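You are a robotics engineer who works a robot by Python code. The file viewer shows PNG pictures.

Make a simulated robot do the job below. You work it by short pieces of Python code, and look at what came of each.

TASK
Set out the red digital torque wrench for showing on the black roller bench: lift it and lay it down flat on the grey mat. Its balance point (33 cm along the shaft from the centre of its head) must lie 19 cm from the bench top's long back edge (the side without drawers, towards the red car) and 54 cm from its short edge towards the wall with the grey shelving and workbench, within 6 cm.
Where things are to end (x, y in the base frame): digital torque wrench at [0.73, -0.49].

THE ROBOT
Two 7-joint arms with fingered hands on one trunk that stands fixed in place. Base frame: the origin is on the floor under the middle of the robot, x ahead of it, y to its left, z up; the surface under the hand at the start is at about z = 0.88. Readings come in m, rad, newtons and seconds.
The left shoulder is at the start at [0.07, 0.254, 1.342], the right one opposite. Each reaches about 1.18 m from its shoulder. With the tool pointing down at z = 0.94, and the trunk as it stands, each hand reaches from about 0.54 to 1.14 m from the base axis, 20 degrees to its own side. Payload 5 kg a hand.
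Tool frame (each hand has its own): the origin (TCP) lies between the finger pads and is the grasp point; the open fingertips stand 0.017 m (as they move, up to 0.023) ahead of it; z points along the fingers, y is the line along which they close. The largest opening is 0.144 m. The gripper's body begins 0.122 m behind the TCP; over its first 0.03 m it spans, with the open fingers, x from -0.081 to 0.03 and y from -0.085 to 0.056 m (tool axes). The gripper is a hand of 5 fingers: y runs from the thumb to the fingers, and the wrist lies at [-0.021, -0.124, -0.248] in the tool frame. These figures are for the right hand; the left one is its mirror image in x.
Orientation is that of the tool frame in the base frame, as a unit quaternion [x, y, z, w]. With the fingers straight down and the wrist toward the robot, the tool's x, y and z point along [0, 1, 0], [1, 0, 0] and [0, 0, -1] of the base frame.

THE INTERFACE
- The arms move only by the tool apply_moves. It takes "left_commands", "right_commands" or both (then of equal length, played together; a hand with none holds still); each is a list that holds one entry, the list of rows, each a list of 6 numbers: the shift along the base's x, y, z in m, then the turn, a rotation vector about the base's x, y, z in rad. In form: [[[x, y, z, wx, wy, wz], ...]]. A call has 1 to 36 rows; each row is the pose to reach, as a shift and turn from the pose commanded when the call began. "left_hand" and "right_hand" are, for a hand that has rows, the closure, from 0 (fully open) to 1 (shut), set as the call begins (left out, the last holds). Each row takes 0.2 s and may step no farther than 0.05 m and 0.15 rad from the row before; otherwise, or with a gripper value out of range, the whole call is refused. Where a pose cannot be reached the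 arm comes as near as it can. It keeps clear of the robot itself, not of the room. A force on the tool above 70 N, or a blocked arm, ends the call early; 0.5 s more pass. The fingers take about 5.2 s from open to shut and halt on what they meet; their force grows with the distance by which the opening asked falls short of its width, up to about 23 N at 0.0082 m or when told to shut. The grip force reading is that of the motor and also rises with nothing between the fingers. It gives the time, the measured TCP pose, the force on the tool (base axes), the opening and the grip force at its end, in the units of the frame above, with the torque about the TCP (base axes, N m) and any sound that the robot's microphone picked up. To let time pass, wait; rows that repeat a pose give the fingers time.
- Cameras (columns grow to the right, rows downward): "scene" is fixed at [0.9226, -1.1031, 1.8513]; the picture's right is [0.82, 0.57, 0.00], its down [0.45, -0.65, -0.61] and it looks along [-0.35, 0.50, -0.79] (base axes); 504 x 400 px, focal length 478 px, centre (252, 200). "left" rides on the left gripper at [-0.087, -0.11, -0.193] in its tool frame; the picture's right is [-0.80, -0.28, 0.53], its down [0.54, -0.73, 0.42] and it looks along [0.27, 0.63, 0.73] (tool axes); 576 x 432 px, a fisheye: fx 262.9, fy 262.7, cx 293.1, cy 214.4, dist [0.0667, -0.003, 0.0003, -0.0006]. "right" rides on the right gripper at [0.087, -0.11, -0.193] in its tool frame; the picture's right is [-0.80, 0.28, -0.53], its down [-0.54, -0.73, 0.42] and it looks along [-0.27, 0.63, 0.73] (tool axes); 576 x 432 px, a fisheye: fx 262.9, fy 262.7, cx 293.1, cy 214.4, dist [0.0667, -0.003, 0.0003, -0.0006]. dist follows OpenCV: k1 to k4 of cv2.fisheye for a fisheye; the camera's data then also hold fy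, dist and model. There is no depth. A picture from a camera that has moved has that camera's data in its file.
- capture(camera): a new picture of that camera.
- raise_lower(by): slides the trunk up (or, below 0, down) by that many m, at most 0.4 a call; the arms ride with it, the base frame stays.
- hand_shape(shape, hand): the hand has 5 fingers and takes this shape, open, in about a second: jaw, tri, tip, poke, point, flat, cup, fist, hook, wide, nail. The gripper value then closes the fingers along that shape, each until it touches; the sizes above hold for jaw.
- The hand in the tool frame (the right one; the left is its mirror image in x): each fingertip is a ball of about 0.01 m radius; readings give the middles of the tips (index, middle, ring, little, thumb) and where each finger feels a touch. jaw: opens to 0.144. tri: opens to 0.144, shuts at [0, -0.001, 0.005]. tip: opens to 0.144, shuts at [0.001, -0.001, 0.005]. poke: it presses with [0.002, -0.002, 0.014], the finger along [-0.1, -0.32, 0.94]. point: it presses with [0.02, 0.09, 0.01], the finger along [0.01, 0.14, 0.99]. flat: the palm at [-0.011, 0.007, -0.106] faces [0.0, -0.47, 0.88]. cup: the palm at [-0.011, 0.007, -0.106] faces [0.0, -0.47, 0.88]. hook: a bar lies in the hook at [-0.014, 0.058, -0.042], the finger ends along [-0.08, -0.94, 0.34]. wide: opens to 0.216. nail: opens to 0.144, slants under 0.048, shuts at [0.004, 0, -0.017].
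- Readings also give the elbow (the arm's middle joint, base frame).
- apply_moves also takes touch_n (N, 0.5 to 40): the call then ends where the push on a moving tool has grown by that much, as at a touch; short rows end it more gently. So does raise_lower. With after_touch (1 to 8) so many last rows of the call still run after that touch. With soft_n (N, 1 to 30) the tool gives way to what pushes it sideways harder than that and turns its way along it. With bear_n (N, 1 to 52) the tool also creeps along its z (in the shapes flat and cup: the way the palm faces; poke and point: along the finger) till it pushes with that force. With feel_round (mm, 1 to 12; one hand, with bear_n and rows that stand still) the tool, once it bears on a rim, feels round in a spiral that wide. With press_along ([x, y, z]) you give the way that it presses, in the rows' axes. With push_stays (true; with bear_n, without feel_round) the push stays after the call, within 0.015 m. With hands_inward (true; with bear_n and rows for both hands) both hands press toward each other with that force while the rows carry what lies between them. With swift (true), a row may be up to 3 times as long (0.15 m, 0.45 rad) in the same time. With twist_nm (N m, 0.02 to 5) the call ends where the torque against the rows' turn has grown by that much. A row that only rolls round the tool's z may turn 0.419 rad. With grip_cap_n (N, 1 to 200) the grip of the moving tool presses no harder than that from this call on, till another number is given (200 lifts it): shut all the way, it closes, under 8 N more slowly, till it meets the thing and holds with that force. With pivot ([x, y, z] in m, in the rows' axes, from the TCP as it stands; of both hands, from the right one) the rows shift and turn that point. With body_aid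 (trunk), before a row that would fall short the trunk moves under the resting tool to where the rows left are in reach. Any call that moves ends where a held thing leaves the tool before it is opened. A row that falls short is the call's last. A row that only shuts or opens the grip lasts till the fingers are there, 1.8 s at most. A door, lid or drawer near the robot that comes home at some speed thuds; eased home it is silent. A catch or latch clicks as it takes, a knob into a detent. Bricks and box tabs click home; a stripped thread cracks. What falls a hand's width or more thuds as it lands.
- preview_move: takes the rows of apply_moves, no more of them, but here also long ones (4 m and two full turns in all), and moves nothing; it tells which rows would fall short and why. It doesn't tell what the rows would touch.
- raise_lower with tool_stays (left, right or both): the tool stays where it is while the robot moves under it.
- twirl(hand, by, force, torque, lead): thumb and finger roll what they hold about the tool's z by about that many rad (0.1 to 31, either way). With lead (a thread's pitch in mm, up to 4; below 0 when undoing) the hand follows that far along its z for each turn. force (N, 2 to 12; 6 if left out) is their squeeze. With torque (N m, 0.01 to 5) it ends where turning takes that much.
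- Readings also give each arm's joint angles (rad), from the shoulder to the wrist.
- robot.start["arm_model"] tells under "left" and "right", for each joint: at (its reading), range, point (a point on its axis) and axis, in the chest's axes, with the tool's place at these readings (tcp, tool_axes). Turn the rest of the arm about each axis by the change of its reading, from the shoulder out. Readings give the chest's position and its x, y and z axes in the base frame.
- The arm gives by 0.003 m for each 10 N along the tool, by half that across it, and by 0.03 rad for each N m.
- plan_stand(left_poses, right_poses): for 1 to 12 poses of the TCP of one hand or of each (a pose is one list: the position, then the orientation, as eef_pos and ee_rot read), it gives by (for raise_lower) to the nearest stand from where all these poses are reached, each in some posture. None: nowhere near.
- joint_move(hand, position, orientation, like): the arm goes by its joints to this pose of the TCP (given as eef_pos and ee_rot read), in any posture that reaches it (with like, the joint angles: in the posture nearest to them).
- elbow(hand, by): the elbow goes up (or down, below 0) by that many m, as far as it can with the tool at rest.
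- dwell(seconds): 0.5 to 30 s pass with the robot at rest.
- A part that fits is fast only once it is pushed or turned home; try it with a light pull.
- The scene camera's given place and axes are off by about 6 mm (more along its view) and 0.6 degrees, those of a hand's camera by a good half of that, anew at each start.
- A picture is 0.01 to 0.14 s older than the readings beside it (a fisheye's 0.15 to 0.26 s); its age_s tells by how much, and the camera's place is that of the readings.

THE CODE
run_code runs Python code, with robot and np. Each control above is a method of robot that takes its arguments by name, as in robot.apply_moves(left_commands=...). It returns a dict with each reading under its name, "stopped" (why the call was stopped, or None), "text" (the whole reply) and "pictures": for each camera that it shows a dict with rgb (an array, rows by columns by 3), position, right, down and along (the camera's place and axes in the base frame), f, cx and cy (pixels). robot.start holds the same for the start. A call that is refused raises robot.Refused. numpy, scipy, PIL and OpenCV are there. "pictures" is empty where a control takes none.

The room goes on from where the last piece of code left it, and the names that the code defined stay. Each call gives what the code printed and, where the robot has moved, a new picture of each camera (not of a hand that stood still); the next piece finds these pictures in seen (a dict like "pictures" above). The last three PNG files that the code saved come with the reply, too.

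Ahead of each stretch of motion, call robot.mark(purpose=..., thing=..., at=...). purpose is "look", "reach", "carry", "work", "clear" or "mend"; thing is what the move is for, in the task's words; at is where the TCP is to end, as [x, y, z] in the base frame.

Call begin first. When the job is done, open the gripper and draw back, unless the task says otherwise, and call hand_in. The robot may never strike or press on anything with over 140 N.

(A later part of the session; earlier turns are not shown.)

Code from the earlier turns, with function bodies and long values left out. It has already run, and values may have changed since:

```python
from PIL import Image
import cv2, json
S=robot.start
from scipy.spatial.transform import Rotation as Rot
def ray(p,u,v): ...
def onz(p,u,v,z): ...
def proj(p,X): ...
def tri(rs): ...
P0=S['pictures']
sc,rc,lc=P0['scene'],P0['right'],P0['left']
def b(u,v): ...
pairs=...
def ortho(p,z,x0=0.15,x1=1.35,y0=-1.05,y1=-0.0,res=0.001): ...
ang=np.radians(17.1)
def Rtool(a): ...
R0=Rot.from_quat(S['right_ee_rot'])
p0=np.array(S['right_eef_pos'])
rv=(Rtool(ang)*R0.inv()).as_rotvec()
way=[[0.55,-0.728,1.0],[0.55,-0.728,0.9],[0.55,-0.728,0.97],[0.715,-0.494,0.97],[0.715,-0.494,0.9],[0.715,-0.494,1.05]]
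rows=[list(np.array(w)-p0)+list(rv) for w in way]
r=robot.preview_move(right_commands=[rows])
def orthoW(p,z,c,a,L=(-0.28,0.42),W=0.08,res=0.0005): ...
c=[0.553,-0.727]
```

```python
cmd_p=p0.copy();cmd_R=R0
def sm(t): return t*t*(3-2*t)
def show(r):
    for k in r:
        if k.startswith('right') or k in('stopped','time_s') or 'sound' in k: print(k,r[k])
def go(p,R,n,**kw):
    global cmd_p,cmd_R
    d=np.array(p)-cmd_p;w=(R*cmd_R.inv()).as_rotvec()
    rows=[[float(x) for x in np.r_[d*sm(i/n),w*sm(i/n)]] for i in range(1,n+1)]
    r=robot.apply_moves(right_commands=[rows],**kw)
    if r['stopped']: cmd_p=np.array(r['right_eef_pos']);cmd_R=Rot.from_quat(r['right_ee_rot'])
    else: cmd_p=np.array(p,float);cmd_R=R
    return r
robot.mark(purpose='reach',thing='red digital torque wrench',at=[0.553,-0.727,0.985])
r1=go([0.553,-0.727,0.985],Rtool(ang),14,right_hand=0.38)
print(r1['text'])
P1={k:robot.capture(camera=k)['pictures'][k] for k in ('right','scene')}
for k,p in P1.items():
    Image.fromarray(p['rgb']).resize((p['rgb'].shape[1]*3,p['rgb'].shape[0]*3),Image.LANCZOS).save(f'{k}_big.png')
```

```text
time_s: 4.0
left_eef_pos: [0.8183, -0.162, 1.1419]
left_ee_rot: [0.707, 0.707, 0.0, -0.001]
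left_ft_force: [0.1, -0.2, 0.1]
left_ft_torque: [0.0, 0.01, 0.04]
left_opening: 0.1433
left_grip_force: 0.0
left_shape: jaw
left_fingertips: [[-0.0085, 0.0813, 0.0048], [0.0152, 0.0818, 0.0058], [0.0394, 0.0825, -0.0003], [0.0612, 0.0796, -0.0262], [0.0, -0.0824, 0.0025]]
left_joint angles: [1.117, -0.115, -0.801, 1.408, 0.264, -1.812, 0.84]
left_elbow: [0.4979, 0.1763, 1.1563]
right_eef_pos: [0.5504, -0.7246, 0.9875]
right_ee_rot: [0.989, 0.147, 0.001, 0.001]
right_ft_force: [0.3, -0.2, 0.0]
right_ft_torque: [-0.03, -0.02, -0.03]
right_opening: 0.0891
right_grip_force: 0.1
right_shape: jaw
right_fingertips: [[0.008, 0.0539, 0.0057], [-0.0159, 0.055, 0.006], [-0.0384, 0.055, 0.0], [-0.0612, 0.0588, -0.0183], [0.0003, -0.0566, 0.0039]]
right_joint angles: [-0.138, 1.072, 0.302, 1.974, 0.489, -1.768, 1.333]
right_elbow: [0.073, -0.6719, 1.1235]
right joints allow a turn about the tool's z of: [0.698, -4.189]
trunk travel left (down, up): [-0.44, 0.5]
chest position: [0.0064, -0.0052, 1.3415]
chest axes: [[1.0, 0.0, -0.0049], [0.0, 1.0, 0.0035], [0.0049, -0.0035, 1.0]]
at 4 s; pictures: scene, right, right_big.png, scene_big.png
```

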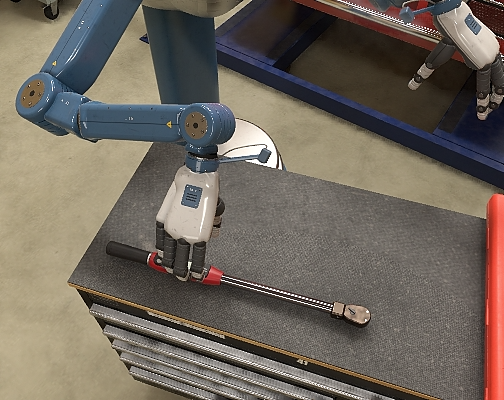

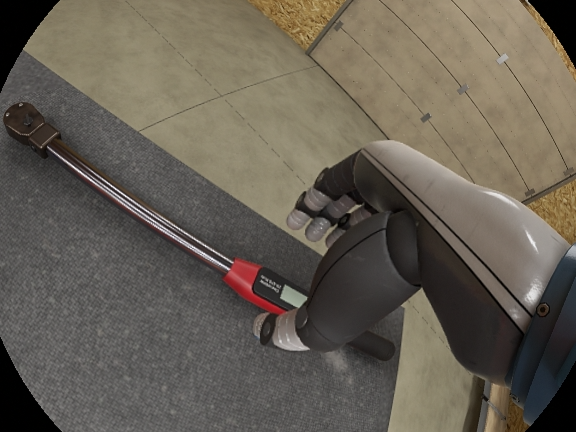

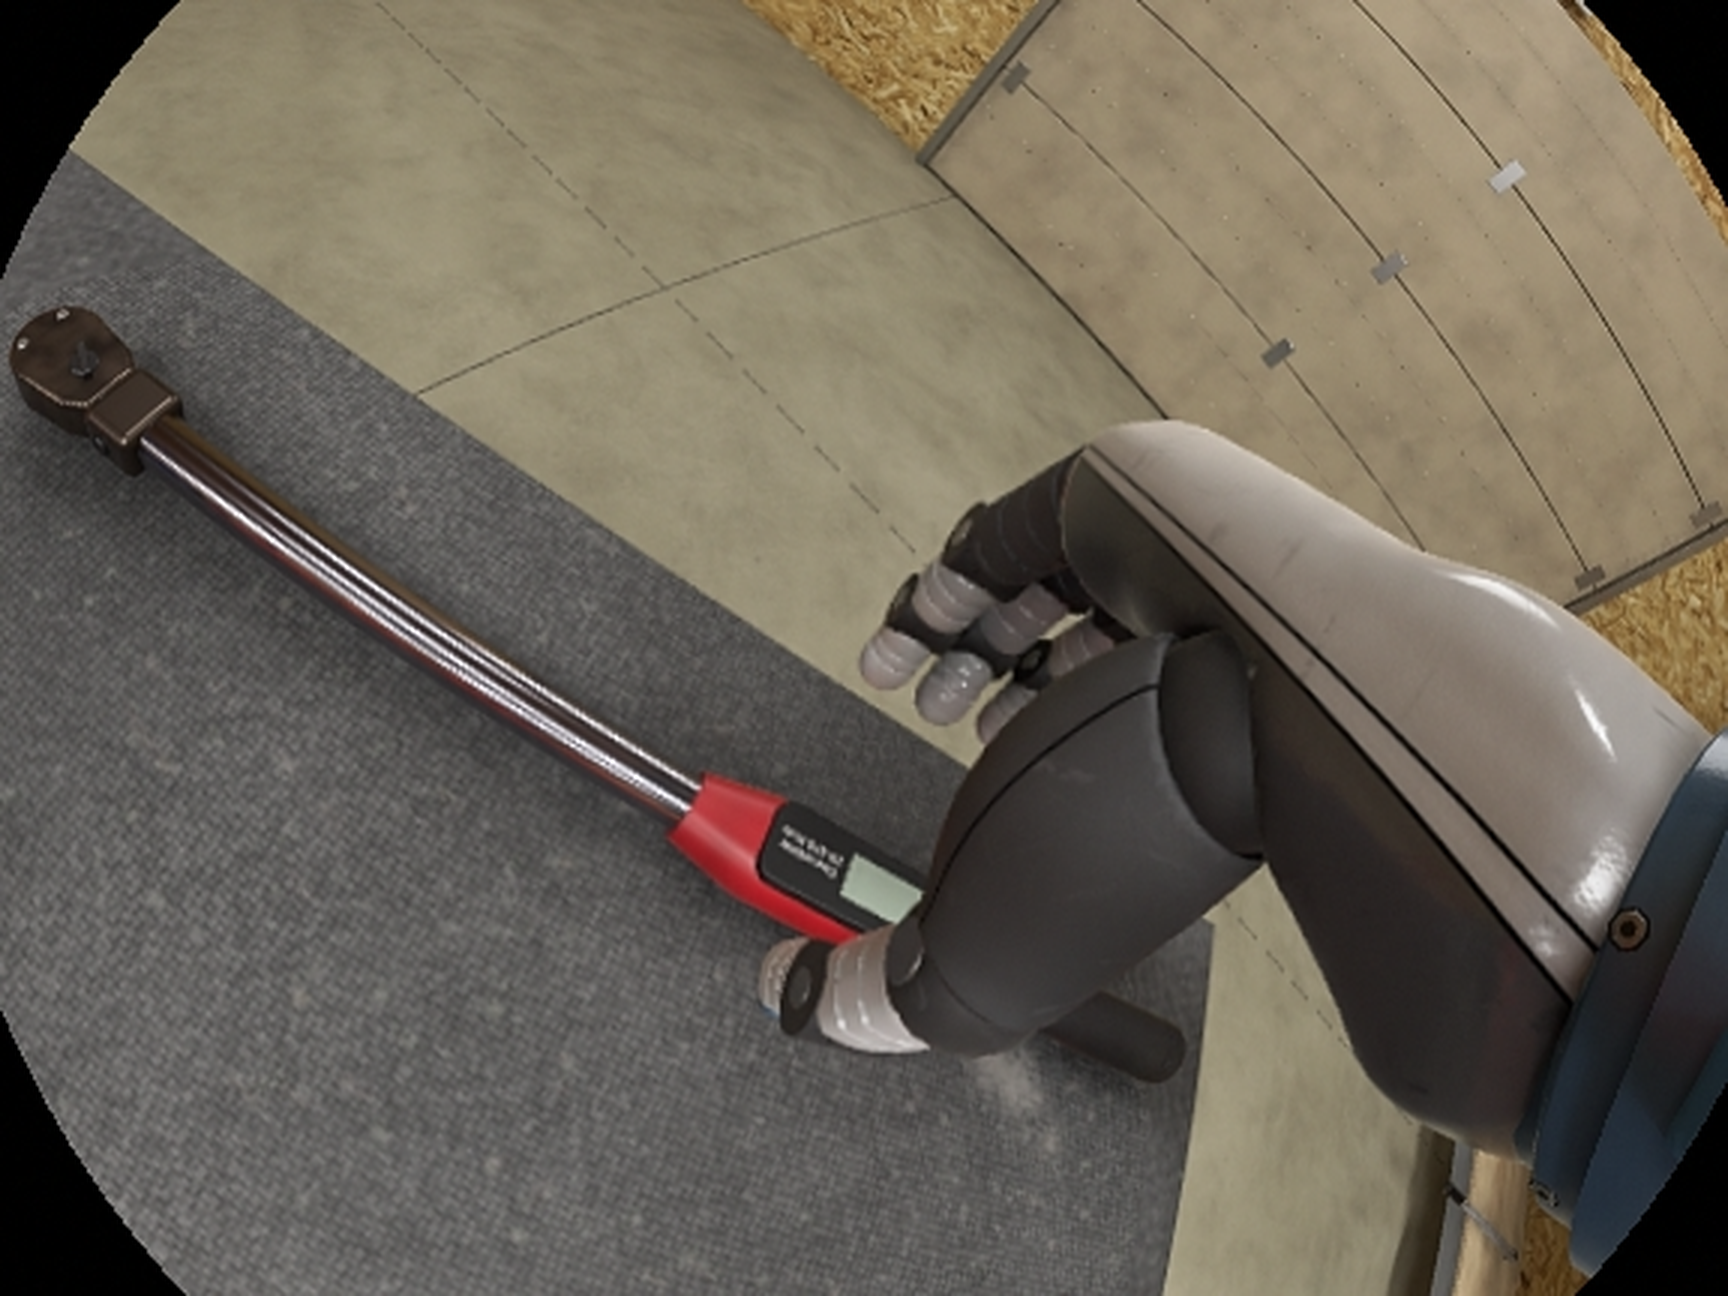

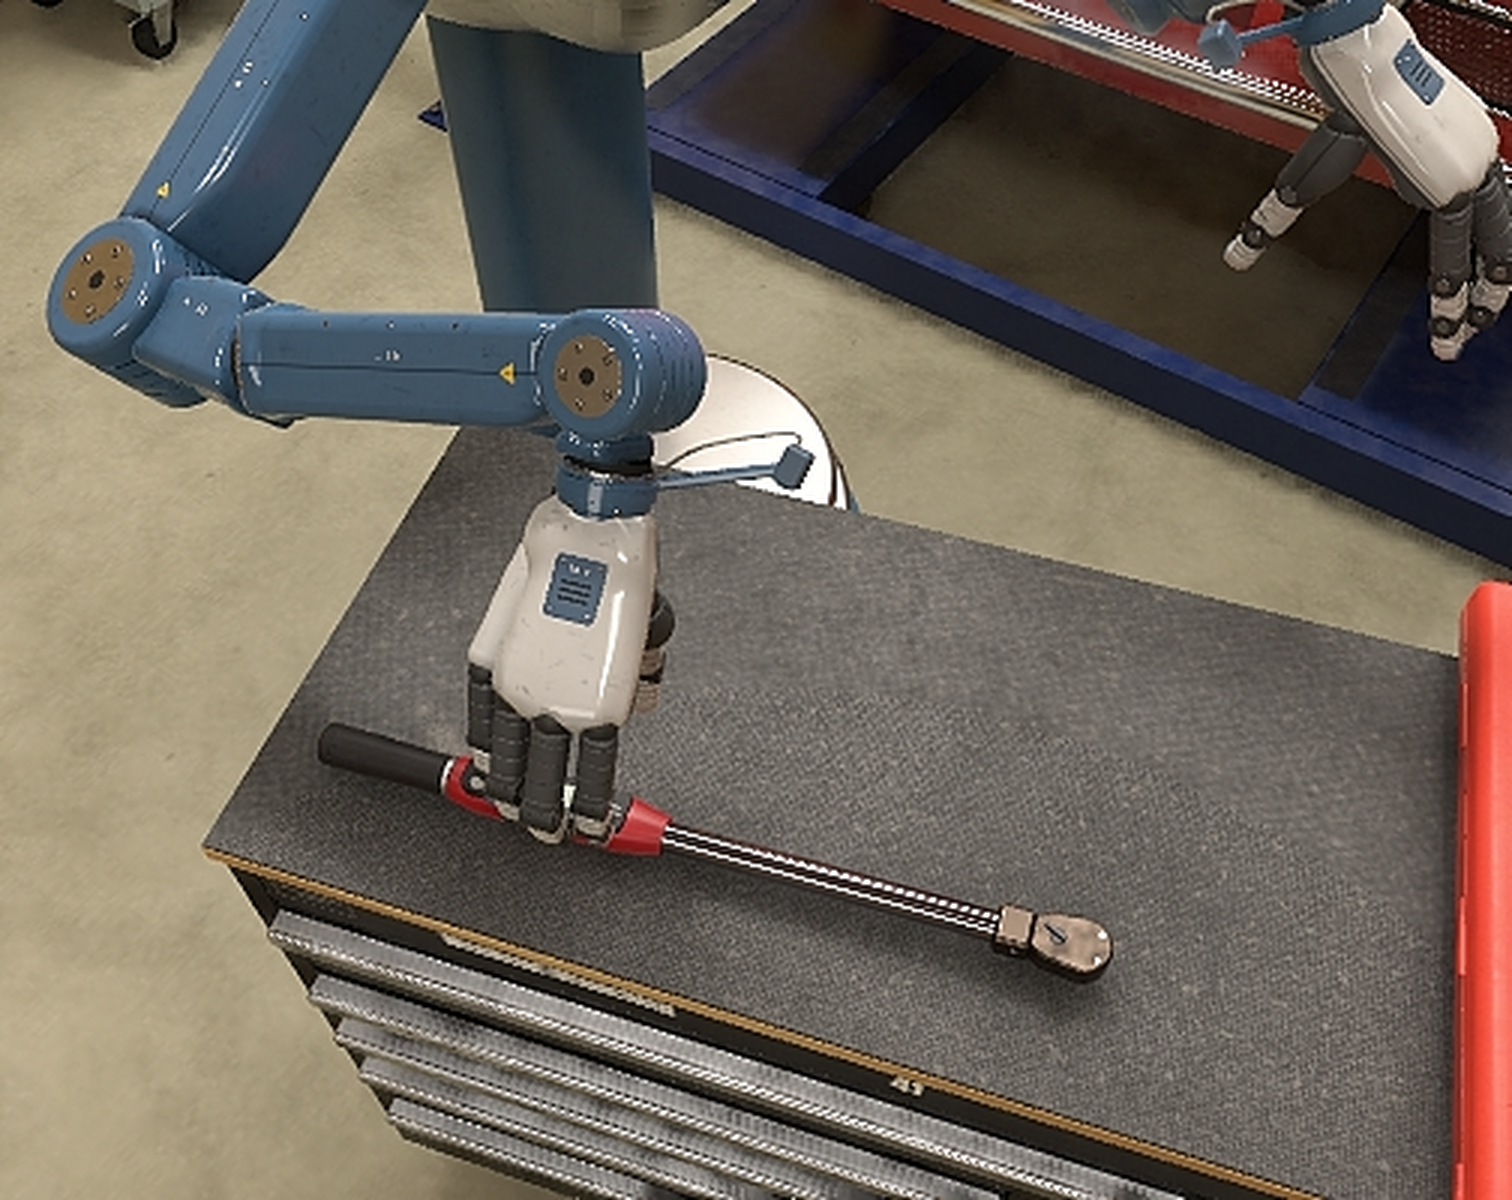

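```python
rc1=P1['right']
e=np.array([np.cos(ang),np.sin(ang),0]);n=np.array([-e[1],e[0],0]);C=np.array([.553,-.727,0])
def loc(X): return np.array([(X-C)@e,(X-C)@n,X[2]])
pts={'dispFL':[(rc,(716,833)),(rc1,(839,893)),(sc,(588,790))],
'dispFR':[(rc,(750,839)),(rc1,(857,853)),(sc,(581,812))],
'screwL':[(lc,(1675,368)),(rc1,(23,343)),(sc,(1102,935))],
'screwR':[(lc,(1685,349)),(rc1,(62,314)),(sc,(1096,959))],
'stain':[(rc,(610,1080)),(rc1,(1005,1080)),(sc,(440,735))]}
for k,l in pts.items():
    X,er=tri([ray(p,*b(*u)) for p,u in l[:2]]);X3,er3=tri([ray(p,*b(*u)) for p,u in l])
    print(k,loc(X),er,loc(X3),er3)
# mat height by texture correlation
def patch(p,z,c,h=0.06,res=0.001):
    xs=np.arange(c[0]-h,c[0]+h,res);ys=np.arange(c[1]+h,c[1]-h,-res);X,Y=np.meshgrid(xs,ys)
    uv=proj(p,np.stack([X.ravel(),Y.ravel(),np.full(X.size,z)],-1)).reshape(*X.shape,2).astype(np.float32)
    g=cv2.remap(p['rgb'].mean(2).astype(np.float32),uv[...,0],uv[...,1],cv2.INTER_CUBIC)
    return cv2.GaussianBlur(g,(0,0),1.8)-cv2.GaussianBlur(g,(0,0),8)
for c_ in ([.58,-.62],[.7,-.58],[.6,-.55]):
    res=[]
    for z in np.arange(.865,.9,.002):
        A=patch(rc,z,c_);B=patch(rc1,z,c_)
        m=cv2.matchTemplate(A,B[15:-15,15:-15],cv2.TM_CCOEFF_NORMED);i=np.unravel_index(m.argmax(),m.shape)
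        res.append((round(z,3),round(float(m.max()),2),int(i[1]-15),int(i[0]-15)))
    print(sorted(res,key=lambda t:t[2]**2+t[3]**2)[:4])
Image.fromarray(np.vstack([orthoW(rc,0.905,c,ang),orthoW(rc1,0.905,c,ang),orthoW(rc,0.925,c,ang),orthoW(rc1,0.925,c,ang)])).save('w.png')
```

```text
dispFL [-0.0285  0.0078  0.9259] [0.0018, 0.0018] [-0.0313  0.0079  0.9279] [0.0031, 0.0036, 0.0053]
dispFR [-0.0287 -0.0093  0.9292] [0.0011, 0.0011] [-0.0309 -0.0105  0.9284] [0.0029, 0.0017, 0.0039]
screwL [0.3519 0.0032 0.9256] [0.0021, 0.0021] [0.3478 0.0056 0.9289] [0.0047, 0.0013, 0.0038]
screwR [ 0.3521 -0.0165  0.925 ] [0.0017, 0.0017] [ 0.3472 -0.0132  0.9291] [0.005, 0.0008, 0.0044]
stain [-0.1579  0.0358  0.8836] [0.0005, 0.0005] [-0.1639  0.0365  0.8891] [0.0062, 0.0081, 0.0135]
[(np.float64(0.887), 0.95, -2, -3), (np.float64(0.883), 0.95, 0, -4), (np.float64(0.885), 0.95, -1, -4), (np.float64(0.889), 0.96, -3, -3)]
[(np.float64(0.885), 0.78, 0, -4), (np.float64(0.887), 0.75, 0, -4), (np.float64(0.883), 0.81, 1, -4), (np.float64(0.889), 0.73, -1, -4)]
[(np.float64(0.883), 0.53, 0, -4), (np.float64(0.885), 0.53, -1, -4), (np.float64(0.887), 0.52, -2, -4), (np.float64(0.889), 0.51, -3, -4)]
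at 4 s; pictures: w.png
```

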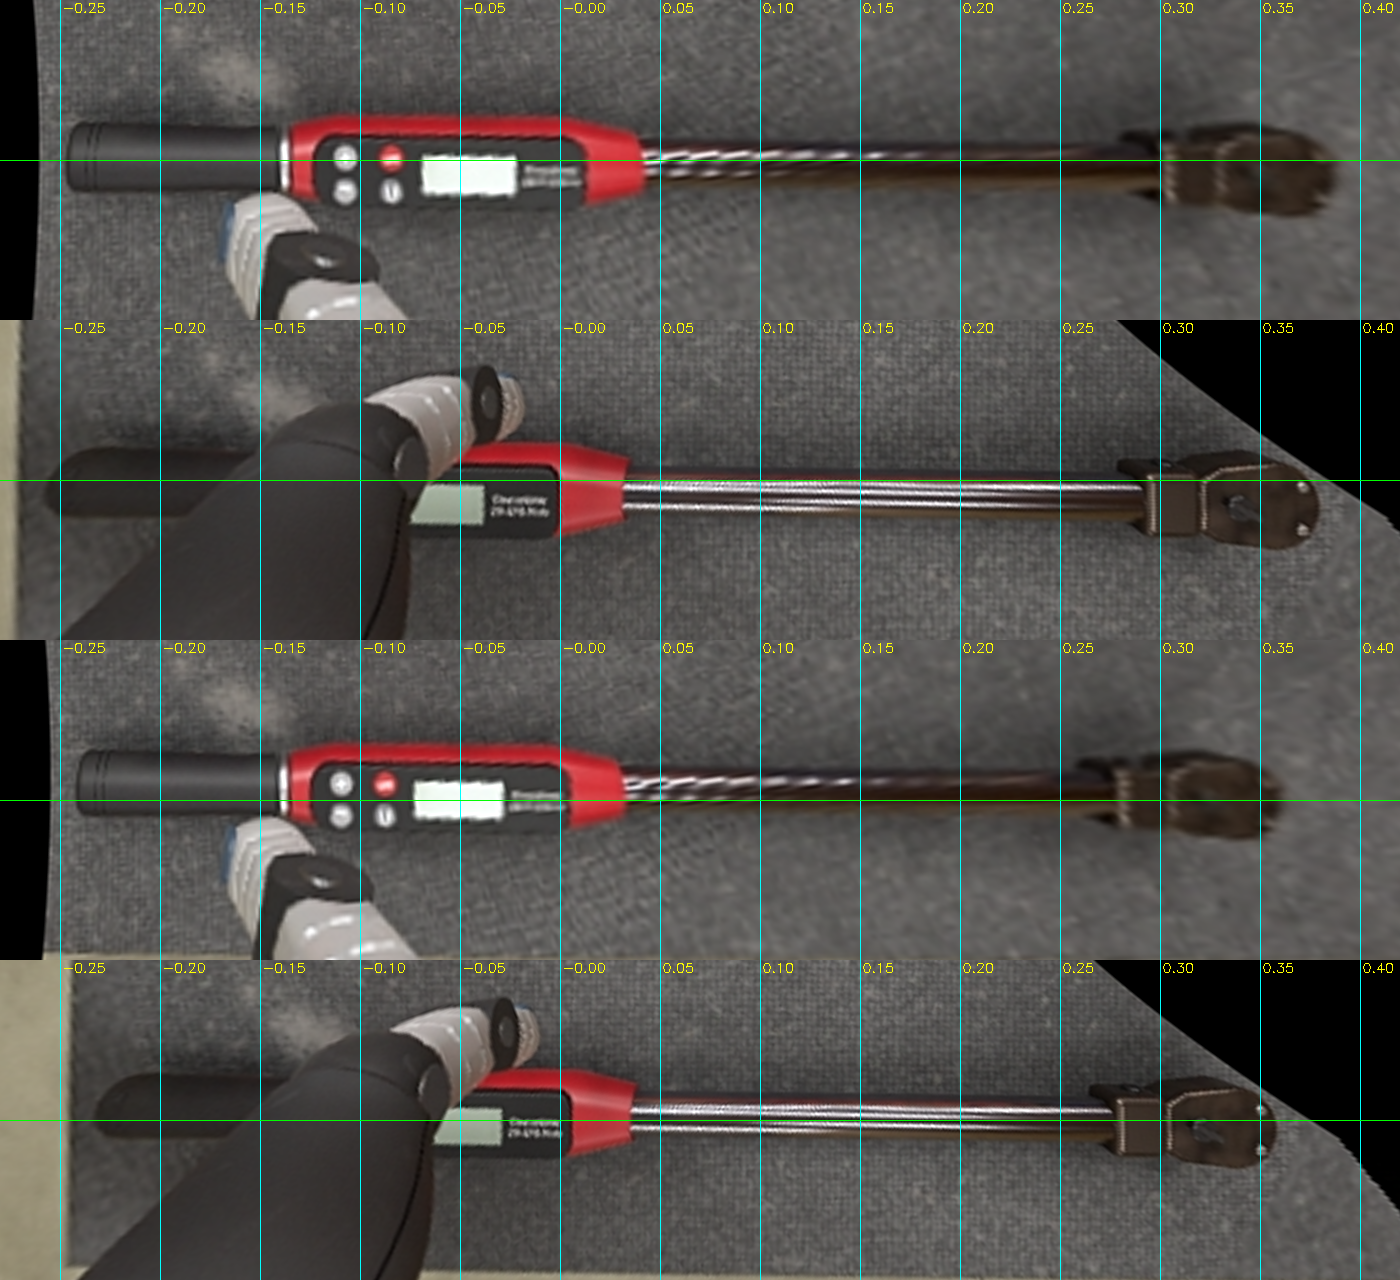

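```python
robot.mark(purpose='reach',thing='red digital torque wrench',at=[0.555,-0.7285,0.906])
r2=go(cmd_p+np.array([0.0046,-0.0039,-0.0815]),Rtool(np.radians(16.8)),7,right_hand=0.48)
show(r2)
if not r2['stopped'] and np.linalg.norm(r2['right_ft_force'])<4:
    r3=robot.apply_moves(right_commands=[[[0]*6]],right_hand=1.0)
    print(r3['text'])
```

```text
stopped None
time_s 6.0
right_eef_pos [0.5561, -0.7303, 0.9039]
right_ee_rot [0.989, 0.147, 0.001, 0.0]
right_ft_force [1.2, -0.4, -0.2]
right_ft_torque [-0.03, 0.0, -0.02]
right_opening 0.074
right_grip_force 0.0
right_shape jaw
right_fingertips [[0.008, 0.0465, 0.0065], [-0.0143, 0.0481, 0.0065], [-0.0384, 0.0478, -0.0001], [-0.0609, 0.0516, -0.017], [-0.0006, -0.0478, 0.0042]]
right_joint angles [-0.152, 1.011, 0.202, 1.888, 0.4, -1.637, 1.361]
right_elbow [0.0686, -0.6531, 1.0967]
right joints allow a turn about the tool's z of [1.571, -4.189]
time_s: 8.3
left_eef_pos: [0.8184, -0.1621, 1.1418]
left_ee_rot: [0.707, 0.707, 0.0, -0.001]
left_ft_force: [0.1, 0.3, -0.1]
left_mean force: [0.08, -0.12, -0.03]
left_ft_torque: [0.01, 0.01, 0.0]
left_opening: 0.1433
left_grip_force: 0.1
left_shape: jaw
left_fingertips: [[-0.0085, 0.0813, 0.0048], [0.0152, 0.0818, 0.0058], [0.0394, 0.0825, -0.0003], [0.0612, 0.0796, -0.0262], [0.0, -0.0824, 0.0025]]
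left_joint angles: [1.119, -0.115, -0.799, 1.408, 0.264, -1.813, 0.84]
left_elbow: [0.4979, 0.1763, 1.1563]
right_eef_pos: [0.5578, -0.7296, 0.9041]
right_ee_rot: [0.989, 0.149, 0.001, 0.002]
right_ft_force: [0.8, -3.1, -0.3]
right_mean force: [0.39, -0.77, 0.15]
right_ft_torque: [-0.07, 0.0, 0.17]
right_opening: 0.0322
right_grip_force: 22.7
right_shape: jaw
right_fingertips: [[0.0094, 0.024, 0.0059], [-0.0161, 0.0267, 0.0056], [-0.0387, 0.0269, -0.0002], [-0.0616, 0.023, -0.0178], [0.0008, -0.0306, 0.0033]]
right_touch: [[0.0067, 0.0171, 0.0046], [-0.0162, 0.0189, 0.0048], [-0.0396, 0.0193, 0.0011], [-0.0618, 0.0147, -0.0162], [-0.0004, -0.0227, 0.0025]]
right_joint angles: [-0.154, 1.012, 0.202, 1.888, 0.4, -1.632, 1.358]
right_elbow: [0.0686, -0.6531, 1.0967]
right joints allow a turn about the tool's z of: [1.571, -4.189]
trunk travel left (down, up): [-0.44, 0.5]
chest position: [0.0072, -0.0053, 1.3404]
chest axes: [[1.0, 0.0, -0.0051], [0.0, 1.0, 0.0038], [0.0051, -0.0038, 1.0]]
at 8 s; pictures: scene, right
```

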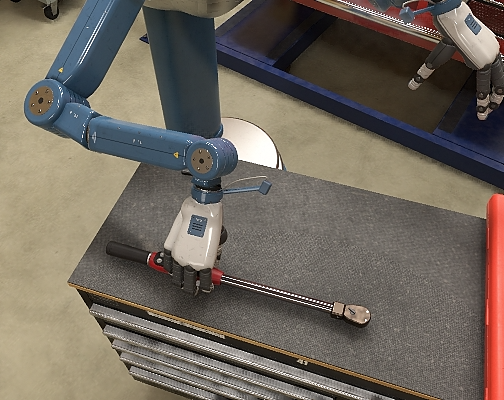

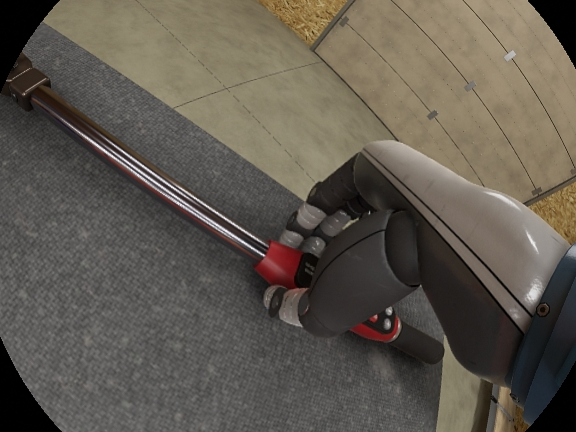

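```python
Pg=dict(seen)
corner=onz(rc1,*b(1213,924),0.883);print('corner',corner)
bk=[onz(rc,*b(*u),0.883) for u in ((0,770),(485,92))];print('back',bk)
eb=(bk[1]-bk[0]);eb/=np.linalg.norm(eb);nb=np.array([eb[1],-eb[0],0]);print(np.degrees(np.arctan2(eb[1],eb[0])))
def bench(X): X=np.r_[X[:2],0.883];return round((X-corner)@eb,4),round((X-bk[0])@nb,4)
print('target',bench(np.array([.73,-.49])))
print('case',[bench(onz(rc,*b(*u),0.883)) for u in ((490,93),(700,180),(893,281))],[bench(onz(lc,*b(*u),0.883)) for u in ((1055,620),(1250,400),(1410,205))])
grasp_cmd=cmd_p.copy()
robot.mark(purpose='carry',thing='red digital torque wrench',at=[0.557,-0.729,0.955])
r4=go(cmd_p+np.array([0,0,0.055]),cmd_R,7)
show(r4)
```

```text
corner [ 0.2962 -0.9143  0.883 ]
back [array([ 0.3578, -0.4017,  0.883 ]), array([ 1.0226, -0.207 ,  0.883 ])]
16.329242238394897
target (np.float64(0.5357), np.float64(0.1893))
case [(np.float64(0.8979), np.float64(0.0046)), (np.float64(0.9109), np.float64(0.2322)), (np.float64(0.9118), np.float64(0.464))] [(np.float64(0.8962), np.float64(0.0041)), (np.float64(0.9003), np.float64(0.2227)), (np.float64(0.9073), np.float64(0.4676))]
stopped stopped in row 7 (right hand): the held thing left the tool; the commanded pose is now the measured one
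time_s 10.1
right_eef_pos [0.5568, -0.7284, 0.9613]
right_ee_rot [0.989, 0.147, 0.002, 0.001]
right_ft_force [0.2, 0.5, -0.1]
right_ft_torque [0.01, -0.04, 0.02]
right_opening 0.0165
right_grip_force 0.1
right_shape jaw
right_fingertips [[0.0085, 0.0108, 0.0044], [-0.0153, 0.0177, 0.0037], [-0.0396, 0.0215, 0.0001], [-0.06, 0.0184, -0.0165], [0.0009, -0.0102, 0.0002]]
right_joint angles [-0.134, 1.058, 0.258, 1.937, 0.463, -1.721, 1.342]
right_elbow [0.0743, -0.6675, 1.1155]
right joints allow a turn about the tool's z of [1.571, -4.189]
at 10 s; pictures: scene, right
```

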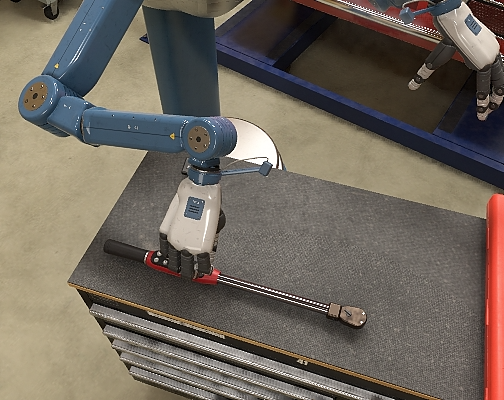

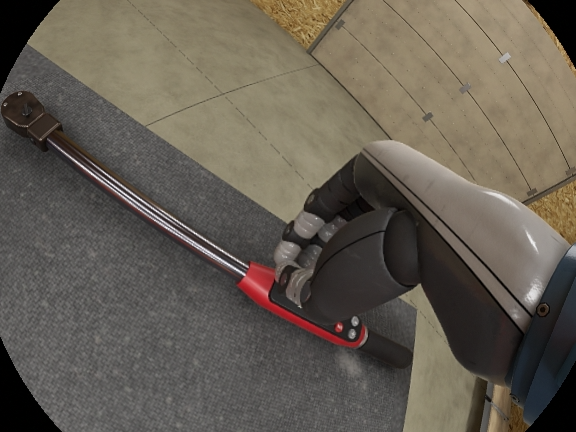

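```python
print([l for l in r4['text'].split('\n') if not l.startswith(('left','right'))])
q=robot.capture(camera='right');rc2=q['pictures']['right'];print(q['text'])
sc2=robot.capture(camera='scene')['pictures']['scene']
Image.fromarray(np.vstack([orthoW(rc1,0.925,c,ang),orthoW(rc2,0.925,c,ang),orthoW(Pg['right'],0.925,c,ang),orthoW(sc,0.925,c,ang,W=0.05),orthoW(sc2,0.925,c,ang,W=0.05)])).save('w.png')
def crop(p,box,k=6): return np.array(Image.fromarray(p['rgb']).crop(box).resize(((box[2]-box[0])*k,(box[3]-box[1])*k),Image.LANCZOS))
g=lambda im:(255*(im/255.)**0.7).astype(np.uint8)
Image.fromarray(g(np.vstack([crop(Pg['right'],(210,200,460,380),5),crop(rc2,(190,200,440,380),5)]))).save('z.png')
```

```text
['time_s: 10.1', 'trunk travel left (down, up): [-0.439, 0.501]', 'chest position: [0.0073, -0.0054, 1.3407]', 'chest axes: [[1.0, -0.0001, -0.0053], [0.0001, 1.0, 0.0039], [0.0053, -0.0039, 1.0]]', 'stopped in row 7 (right hand): the held thing left the tool; the commanded pose is now the measured one']
taken
at 12 s; pictures: w.png, z.png
```

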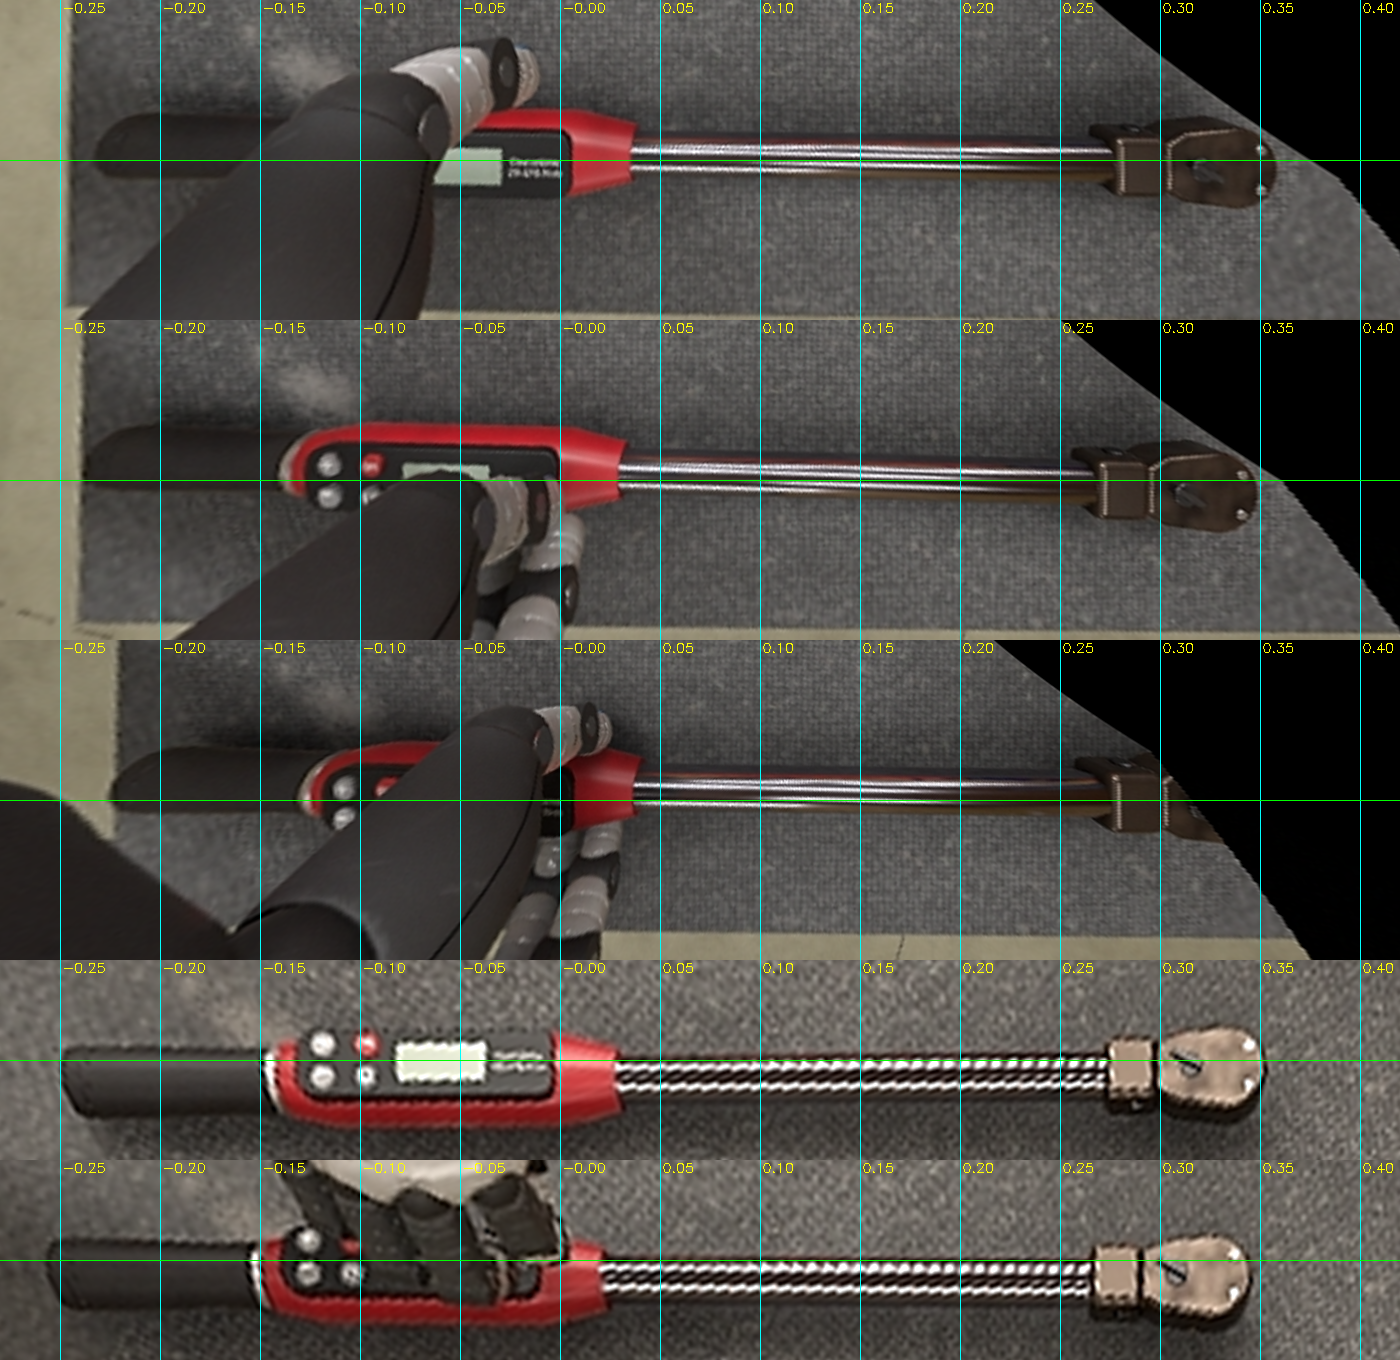

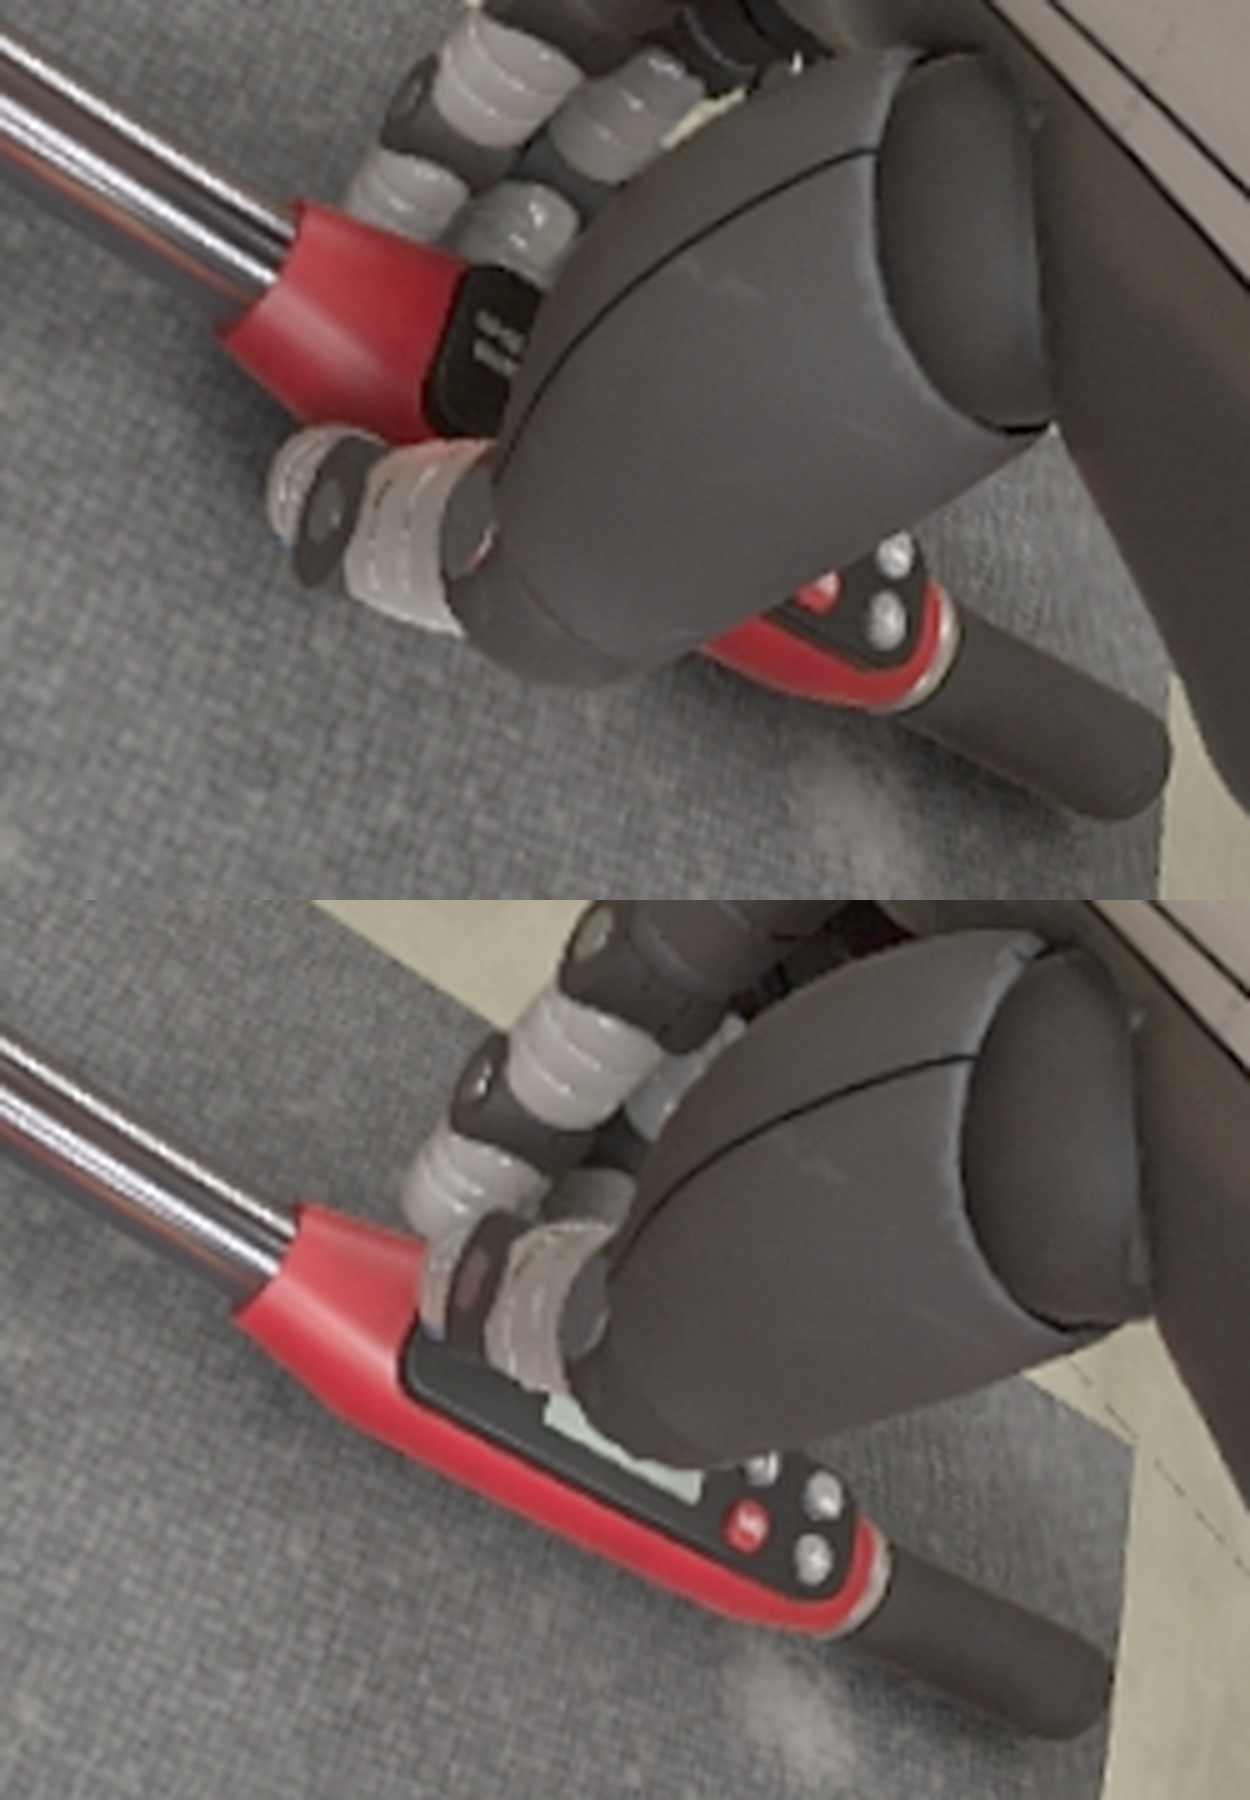

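```python
a2=np.radians(16.0)
e2=np.array([np.cos(a2),np.sin(a2),0])
Rg=Rot.from_rotvec(-np.radians(2.0)*e2)*Rtool(a2)
G=C+e*(-0.001)+n*(-0.001);G[2]=0.905
robot.mark(purpose='mend',thing='red digital torque wrench',at=[float(G[0]),float(G[1]),0.898])
d=G-cmd_p;w=(Rg*cmd_R.inv()).as_rotvec()
rows=[]
for i in range(1,19):
    h=sm(min(1,i/11));zz=-0.008*h+(d[2]+0.008)*sm(max(0,(i-11)/7))
    rows.append([float(x) for x in np.r_[d[:2]*h,zz,w*h]])
r5=robot.apply_moves(right_commands=[rows],right_hand=0.52)
cmd_p=G.copy();cmd_R=Rg
show(r5)
if not r5['stopped'] and np.linalg.norm(r5['right_ft_force'])<3:
    r6=robot.apply_moves(right_commands=[[[0,0,-0.001*i,0,0,0] for i in range(1,14)]],touch_n=2.0)
    show(r6)
```

```text
stopped None
time_s 16.6
right_eef_pos [0.5513, -0.7297, 0.9045]
right_ee_rot [0.99, 0.138, 0.003, 0.014]
right_ft_force [0.5, -0.1, -0.1]
right_ft_torque [-0.03, -0.02, -0.03]
right_opening 0.0695
right_grip_force 0.1
right_shape jaw
right_fingertips [[0.0085, 0.0448, 0.0053], [-0.0158, 0.0441, 0.0049], [-0.0389, 0.0452, 0.0001], [-0.0593, 0.0492, -0.017], [-0.0007, -0.046, 0.0042]]
right_joint angles [-0.176, 1.011, 0.202, 1.915, 0.365, -1.646, 1.396]
right_elbow [0.0639, -0.6545, 1.0955]
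right joints allow a turn about the tool's z of [0.524, -4.189]
stopped stopped in row 10 (right hand): the force on the tool changed by as much as was asked; the commanded pose now lies on the row's line, as far along as the tool got
time_s 19.1
right_eef_pos [0.552, -0.7292, 0.8995]
right_ee_rot [0.99, 0.138, 0.002, 0.015]
right_ft_force [0.1, -0.1, 1.1]
right_ft_torque [0.08, 0.01, -0.02]
right_opening 0.0692
right_grip_force 0.0
right_shape jaw
right_fingertips [[0.0085, 0.0448, 0.0053], [-0.0158, 0.0441, 0.0049], [-0.0389, 0.0452, 0.0001], [-0.0593, 0.0492, -0.017], [0.0, -0.0461, 0.0042]]
right_touch [None, None, None, None, [0.0058, -0.0516, 0.0176]]
right_joint angles [-0.171, 1.005, 0.194, 1.904, 0.36, -1.637, 1.396]
right_elbow [0.0639, -0.6538, 1.097]
right joints allow a turn about the tool's z of [0.524, -4.189]
at 19 s; pictures: scene, right
```

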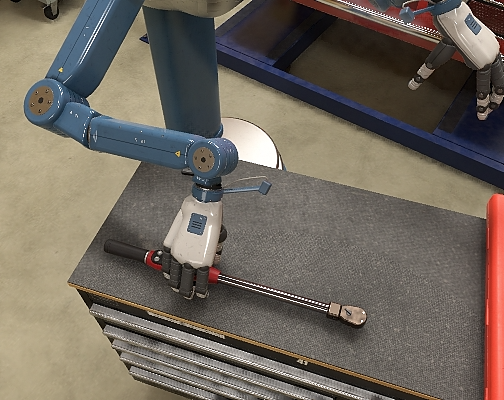

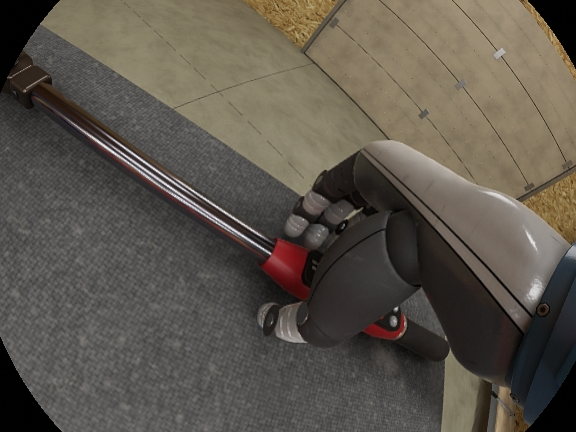

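```python
cmd_p=np.array(r6['right_eef_pos'])
piv=cmd_R.apply([0.0,-0.0516,0.0176])
r7=robot.apply_moves(right_commands=[[[0,0,0]+[float(x) for x in np.radians(0.7*i)*e2] for i in range(1,5)]],pivot=[float(x) for x in piv],touch_n=3.0)
show(r7)
r8=robot.apply_moves(right_commands=[[[0]*6]],right_hand=1.0)
show(r8)
```

```text
stopped stopped in row 4 (right hand): the force on the tool changed by as much as was asked; the commanded pose now lies on the row's line, as far along as the tool got
time_s 20.6
right_eef_pos [0.552, -0.7274, 0.8972]
right_ee_rot [0.991, 0.137, 0.0, -0.001]
right_ft_force [0.7, -1.6, 0.9]
right_ft_torque [-0.06, -0.03, 0.03]
right_opening 0.0698
right_grip_force 0.1
right_shape jaw
right_fingertips [[0.0085, 0.0448, 0.0053], [-0.0158, 0.0441, 0.0049], [-0.0389, 0.0452, 0.0001], [-0.0593, 0.0492, -0.017], [0.0, -0.046, 0.0038]]
right_touch [[0.0133, 0.0488, 0.0183], None, None, None, None]
right_joint angles [-0.159, 1.002, 0.199, 1.888, 0.389, -1.644, 1.381]
right_elbow [0.0651, -0.6514, 1.0947]
right joints allow a turn about the tool's z of [1.571, -4.189]
stopped None
time_s 23.6
right_eef_pos [0.5522, -0.7294, 0.8995]
right_ee_rot [0.99, 0.142, 0.002, 0.002]
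right_ft_force [0.5, -3.0, 2.9]
right_mean force [0.65, -2.19, 2.48]
right_ft_torque [-0.19, -0.17, 0.11]
right_opening 0.0302
right_grip_force 22.8
right_shape jaw
right_fingertips [[0.0074, 0.0237, 0.0063], [-0.0154, 0.0284, 0.0046], [-0.0396, 0.0289, -0.0002], [-0.06, 0.0261, -0.017], [0.0006, -0.0257, 0.0033]]
right_touch [[0.0106, 0.0223, 0.0095], [-0.0151, 0.0211, 0.0026], [-0.0389, 0.0204, -0.0007], [-0.0599, 0.0189, -0.0139], [-0.0021, -0.0194, 0.0024]]
right_joint angles [-0.169, 1.004, 0.206, 1.894, 0.387, -1.632, 1.375]
right_elbow [0.062, -0.6537, 1.0909]
right joints allow a turn about the tool's z of [1.571, -4.189]
at 24 s; pictures: scene, right
```

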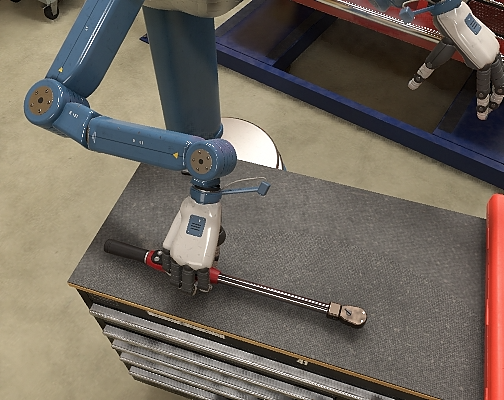

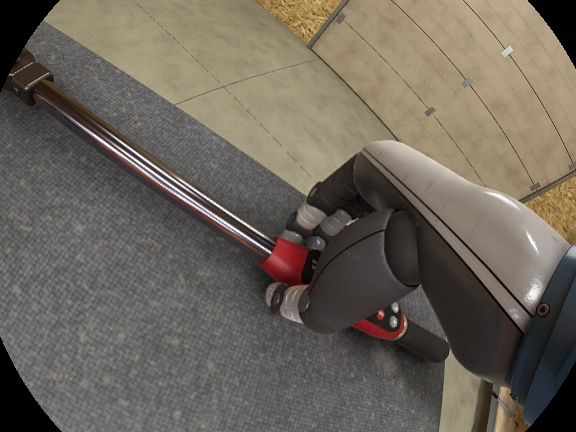

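```python
Pg2=dict(seen)
robot.mark(purpose='carry',thing='red digital torque wrench',at=[0.552,-0.729,0.91])
r9=robot.apply_moves(right_commands=[[[0,0,z,0,0,0] for z in (0.001,0.003,0.005,0.007,0.009,0.011,0.013)]])
show(r9)
```

```text
stopped None
time_s 25.5
right_eef_pos [0.5513, -0.7287, 0.9097]
right_ee_rot [0.99, 0.142, -0.002, -0.001]
right_ft_force [0.0, -0.3, -11.6]
right_ft_torque [-0.06, 0.16, 0.1]
right_opening 0.0279
right_grip_force 23.2
right_shape jaw
right_fingertips [[0.0074, 0.0237, 0.0063], [-0.0154, 0.0284, 0.0046], [-0.0383, 0.028, -0.0007], [-0.059, 0.0243, -0.0156], [0.0011, -0.0273, 0.0043]]
right_touch [[0.0064, 0.0183, 0.0026], [-0.0154, 0.0202, 0.0027], [-0.0389, 0.0196, -0.0013], [-0.0588, 0.0172, -0.0143], [-0.0008, -0.0189, 0.0033]]
right_joint angles [-0.164, 1.011, 0.22, 1.908, 0.403, -1.662, 1.365]
right_elbow [0.0643, -0.6545, 1.0946]
right joints allow a turn about the tool's z of [1.571, -4.189]
at 25 s; pictures: scene, right
```

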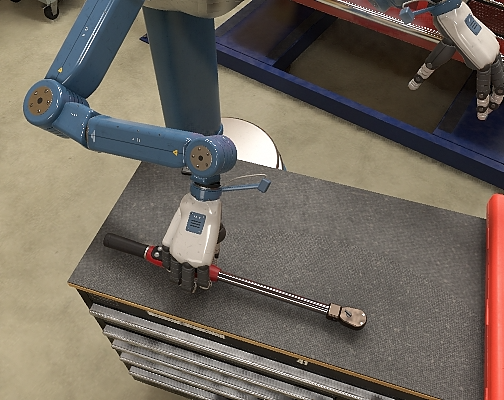

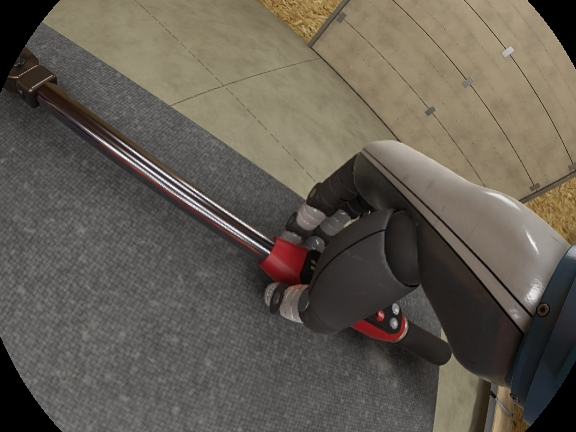

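```python
Pl=dict(seen)
def shift(pa,pb,box,k=6,m=8):
    A=crop(pa,box,k).mean(2).astype(np.float32)
    B=crop(pb,(box[0]-m,box[1]-m,box[2]+m,box[3]+m),k).mean(2).astype(np.float32)
    M=cv2.matchTemplate(B,A,cv2.TM_CCOEFF_NORMED);i=np.unravel_index(M.argmax(),M.shape)
    return round(i[1]/k-m,2),round(i[0]/k-m,2),round(float(M.max()),2)
def rep(Pa,Pb):
    print('scene head',shift(Pa['scene'],Pb['scene'],(328,302,368,328)),'butt',shift(Pa['scene'],Pb['scene'],(100,236,135,258)))
    print('hand head',shift(Pa['right'],Pb['right'],(20,60,60,105)),'cone',shift(Pa['right'],Pb['right'],(255,238,285,275)),'butt',shift(Pa['right'],Pb['right'],(385,305,435,355)))
rep(Pg2,Pl)
Pl2={k:robot.capture(camera=k)['pictures'][k] for k in ('right','scene')}
rep(Pg2,Pl2)
Image.fromarray(g(np.vstack([crop(P['scene'],(90,220,390,345),5) for P in (Pg2,Pl2)]))).save('z.png')
```

```text
scene head (np.float64(-0.17), np.float64(1.67), 0.94) butt (np.float64(-0.5), np.float64(-5.67), 0.85)
hand head (np.float64(3.67), np.float64(2.67), 0.94) cone (np.float64(-1.17), np.float64(0.0), 0.98) butt (np.float64(0.67), np.float64(1.83), 0.97)
scene head (np.float64(-0.17), np.float64(1.67), 0.94) butt (np.float64(-0.5), np.float64(-5.67), 0.85)
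hand head (np.float64(3.67), np.float64(2.67), 0.94) cone (np.float64(-1.17), np.float64(0.0), 0.98) butt (np.float64(0.67), np.float64(1.83), 0.97)
at 25 s; pictures: z.png
```

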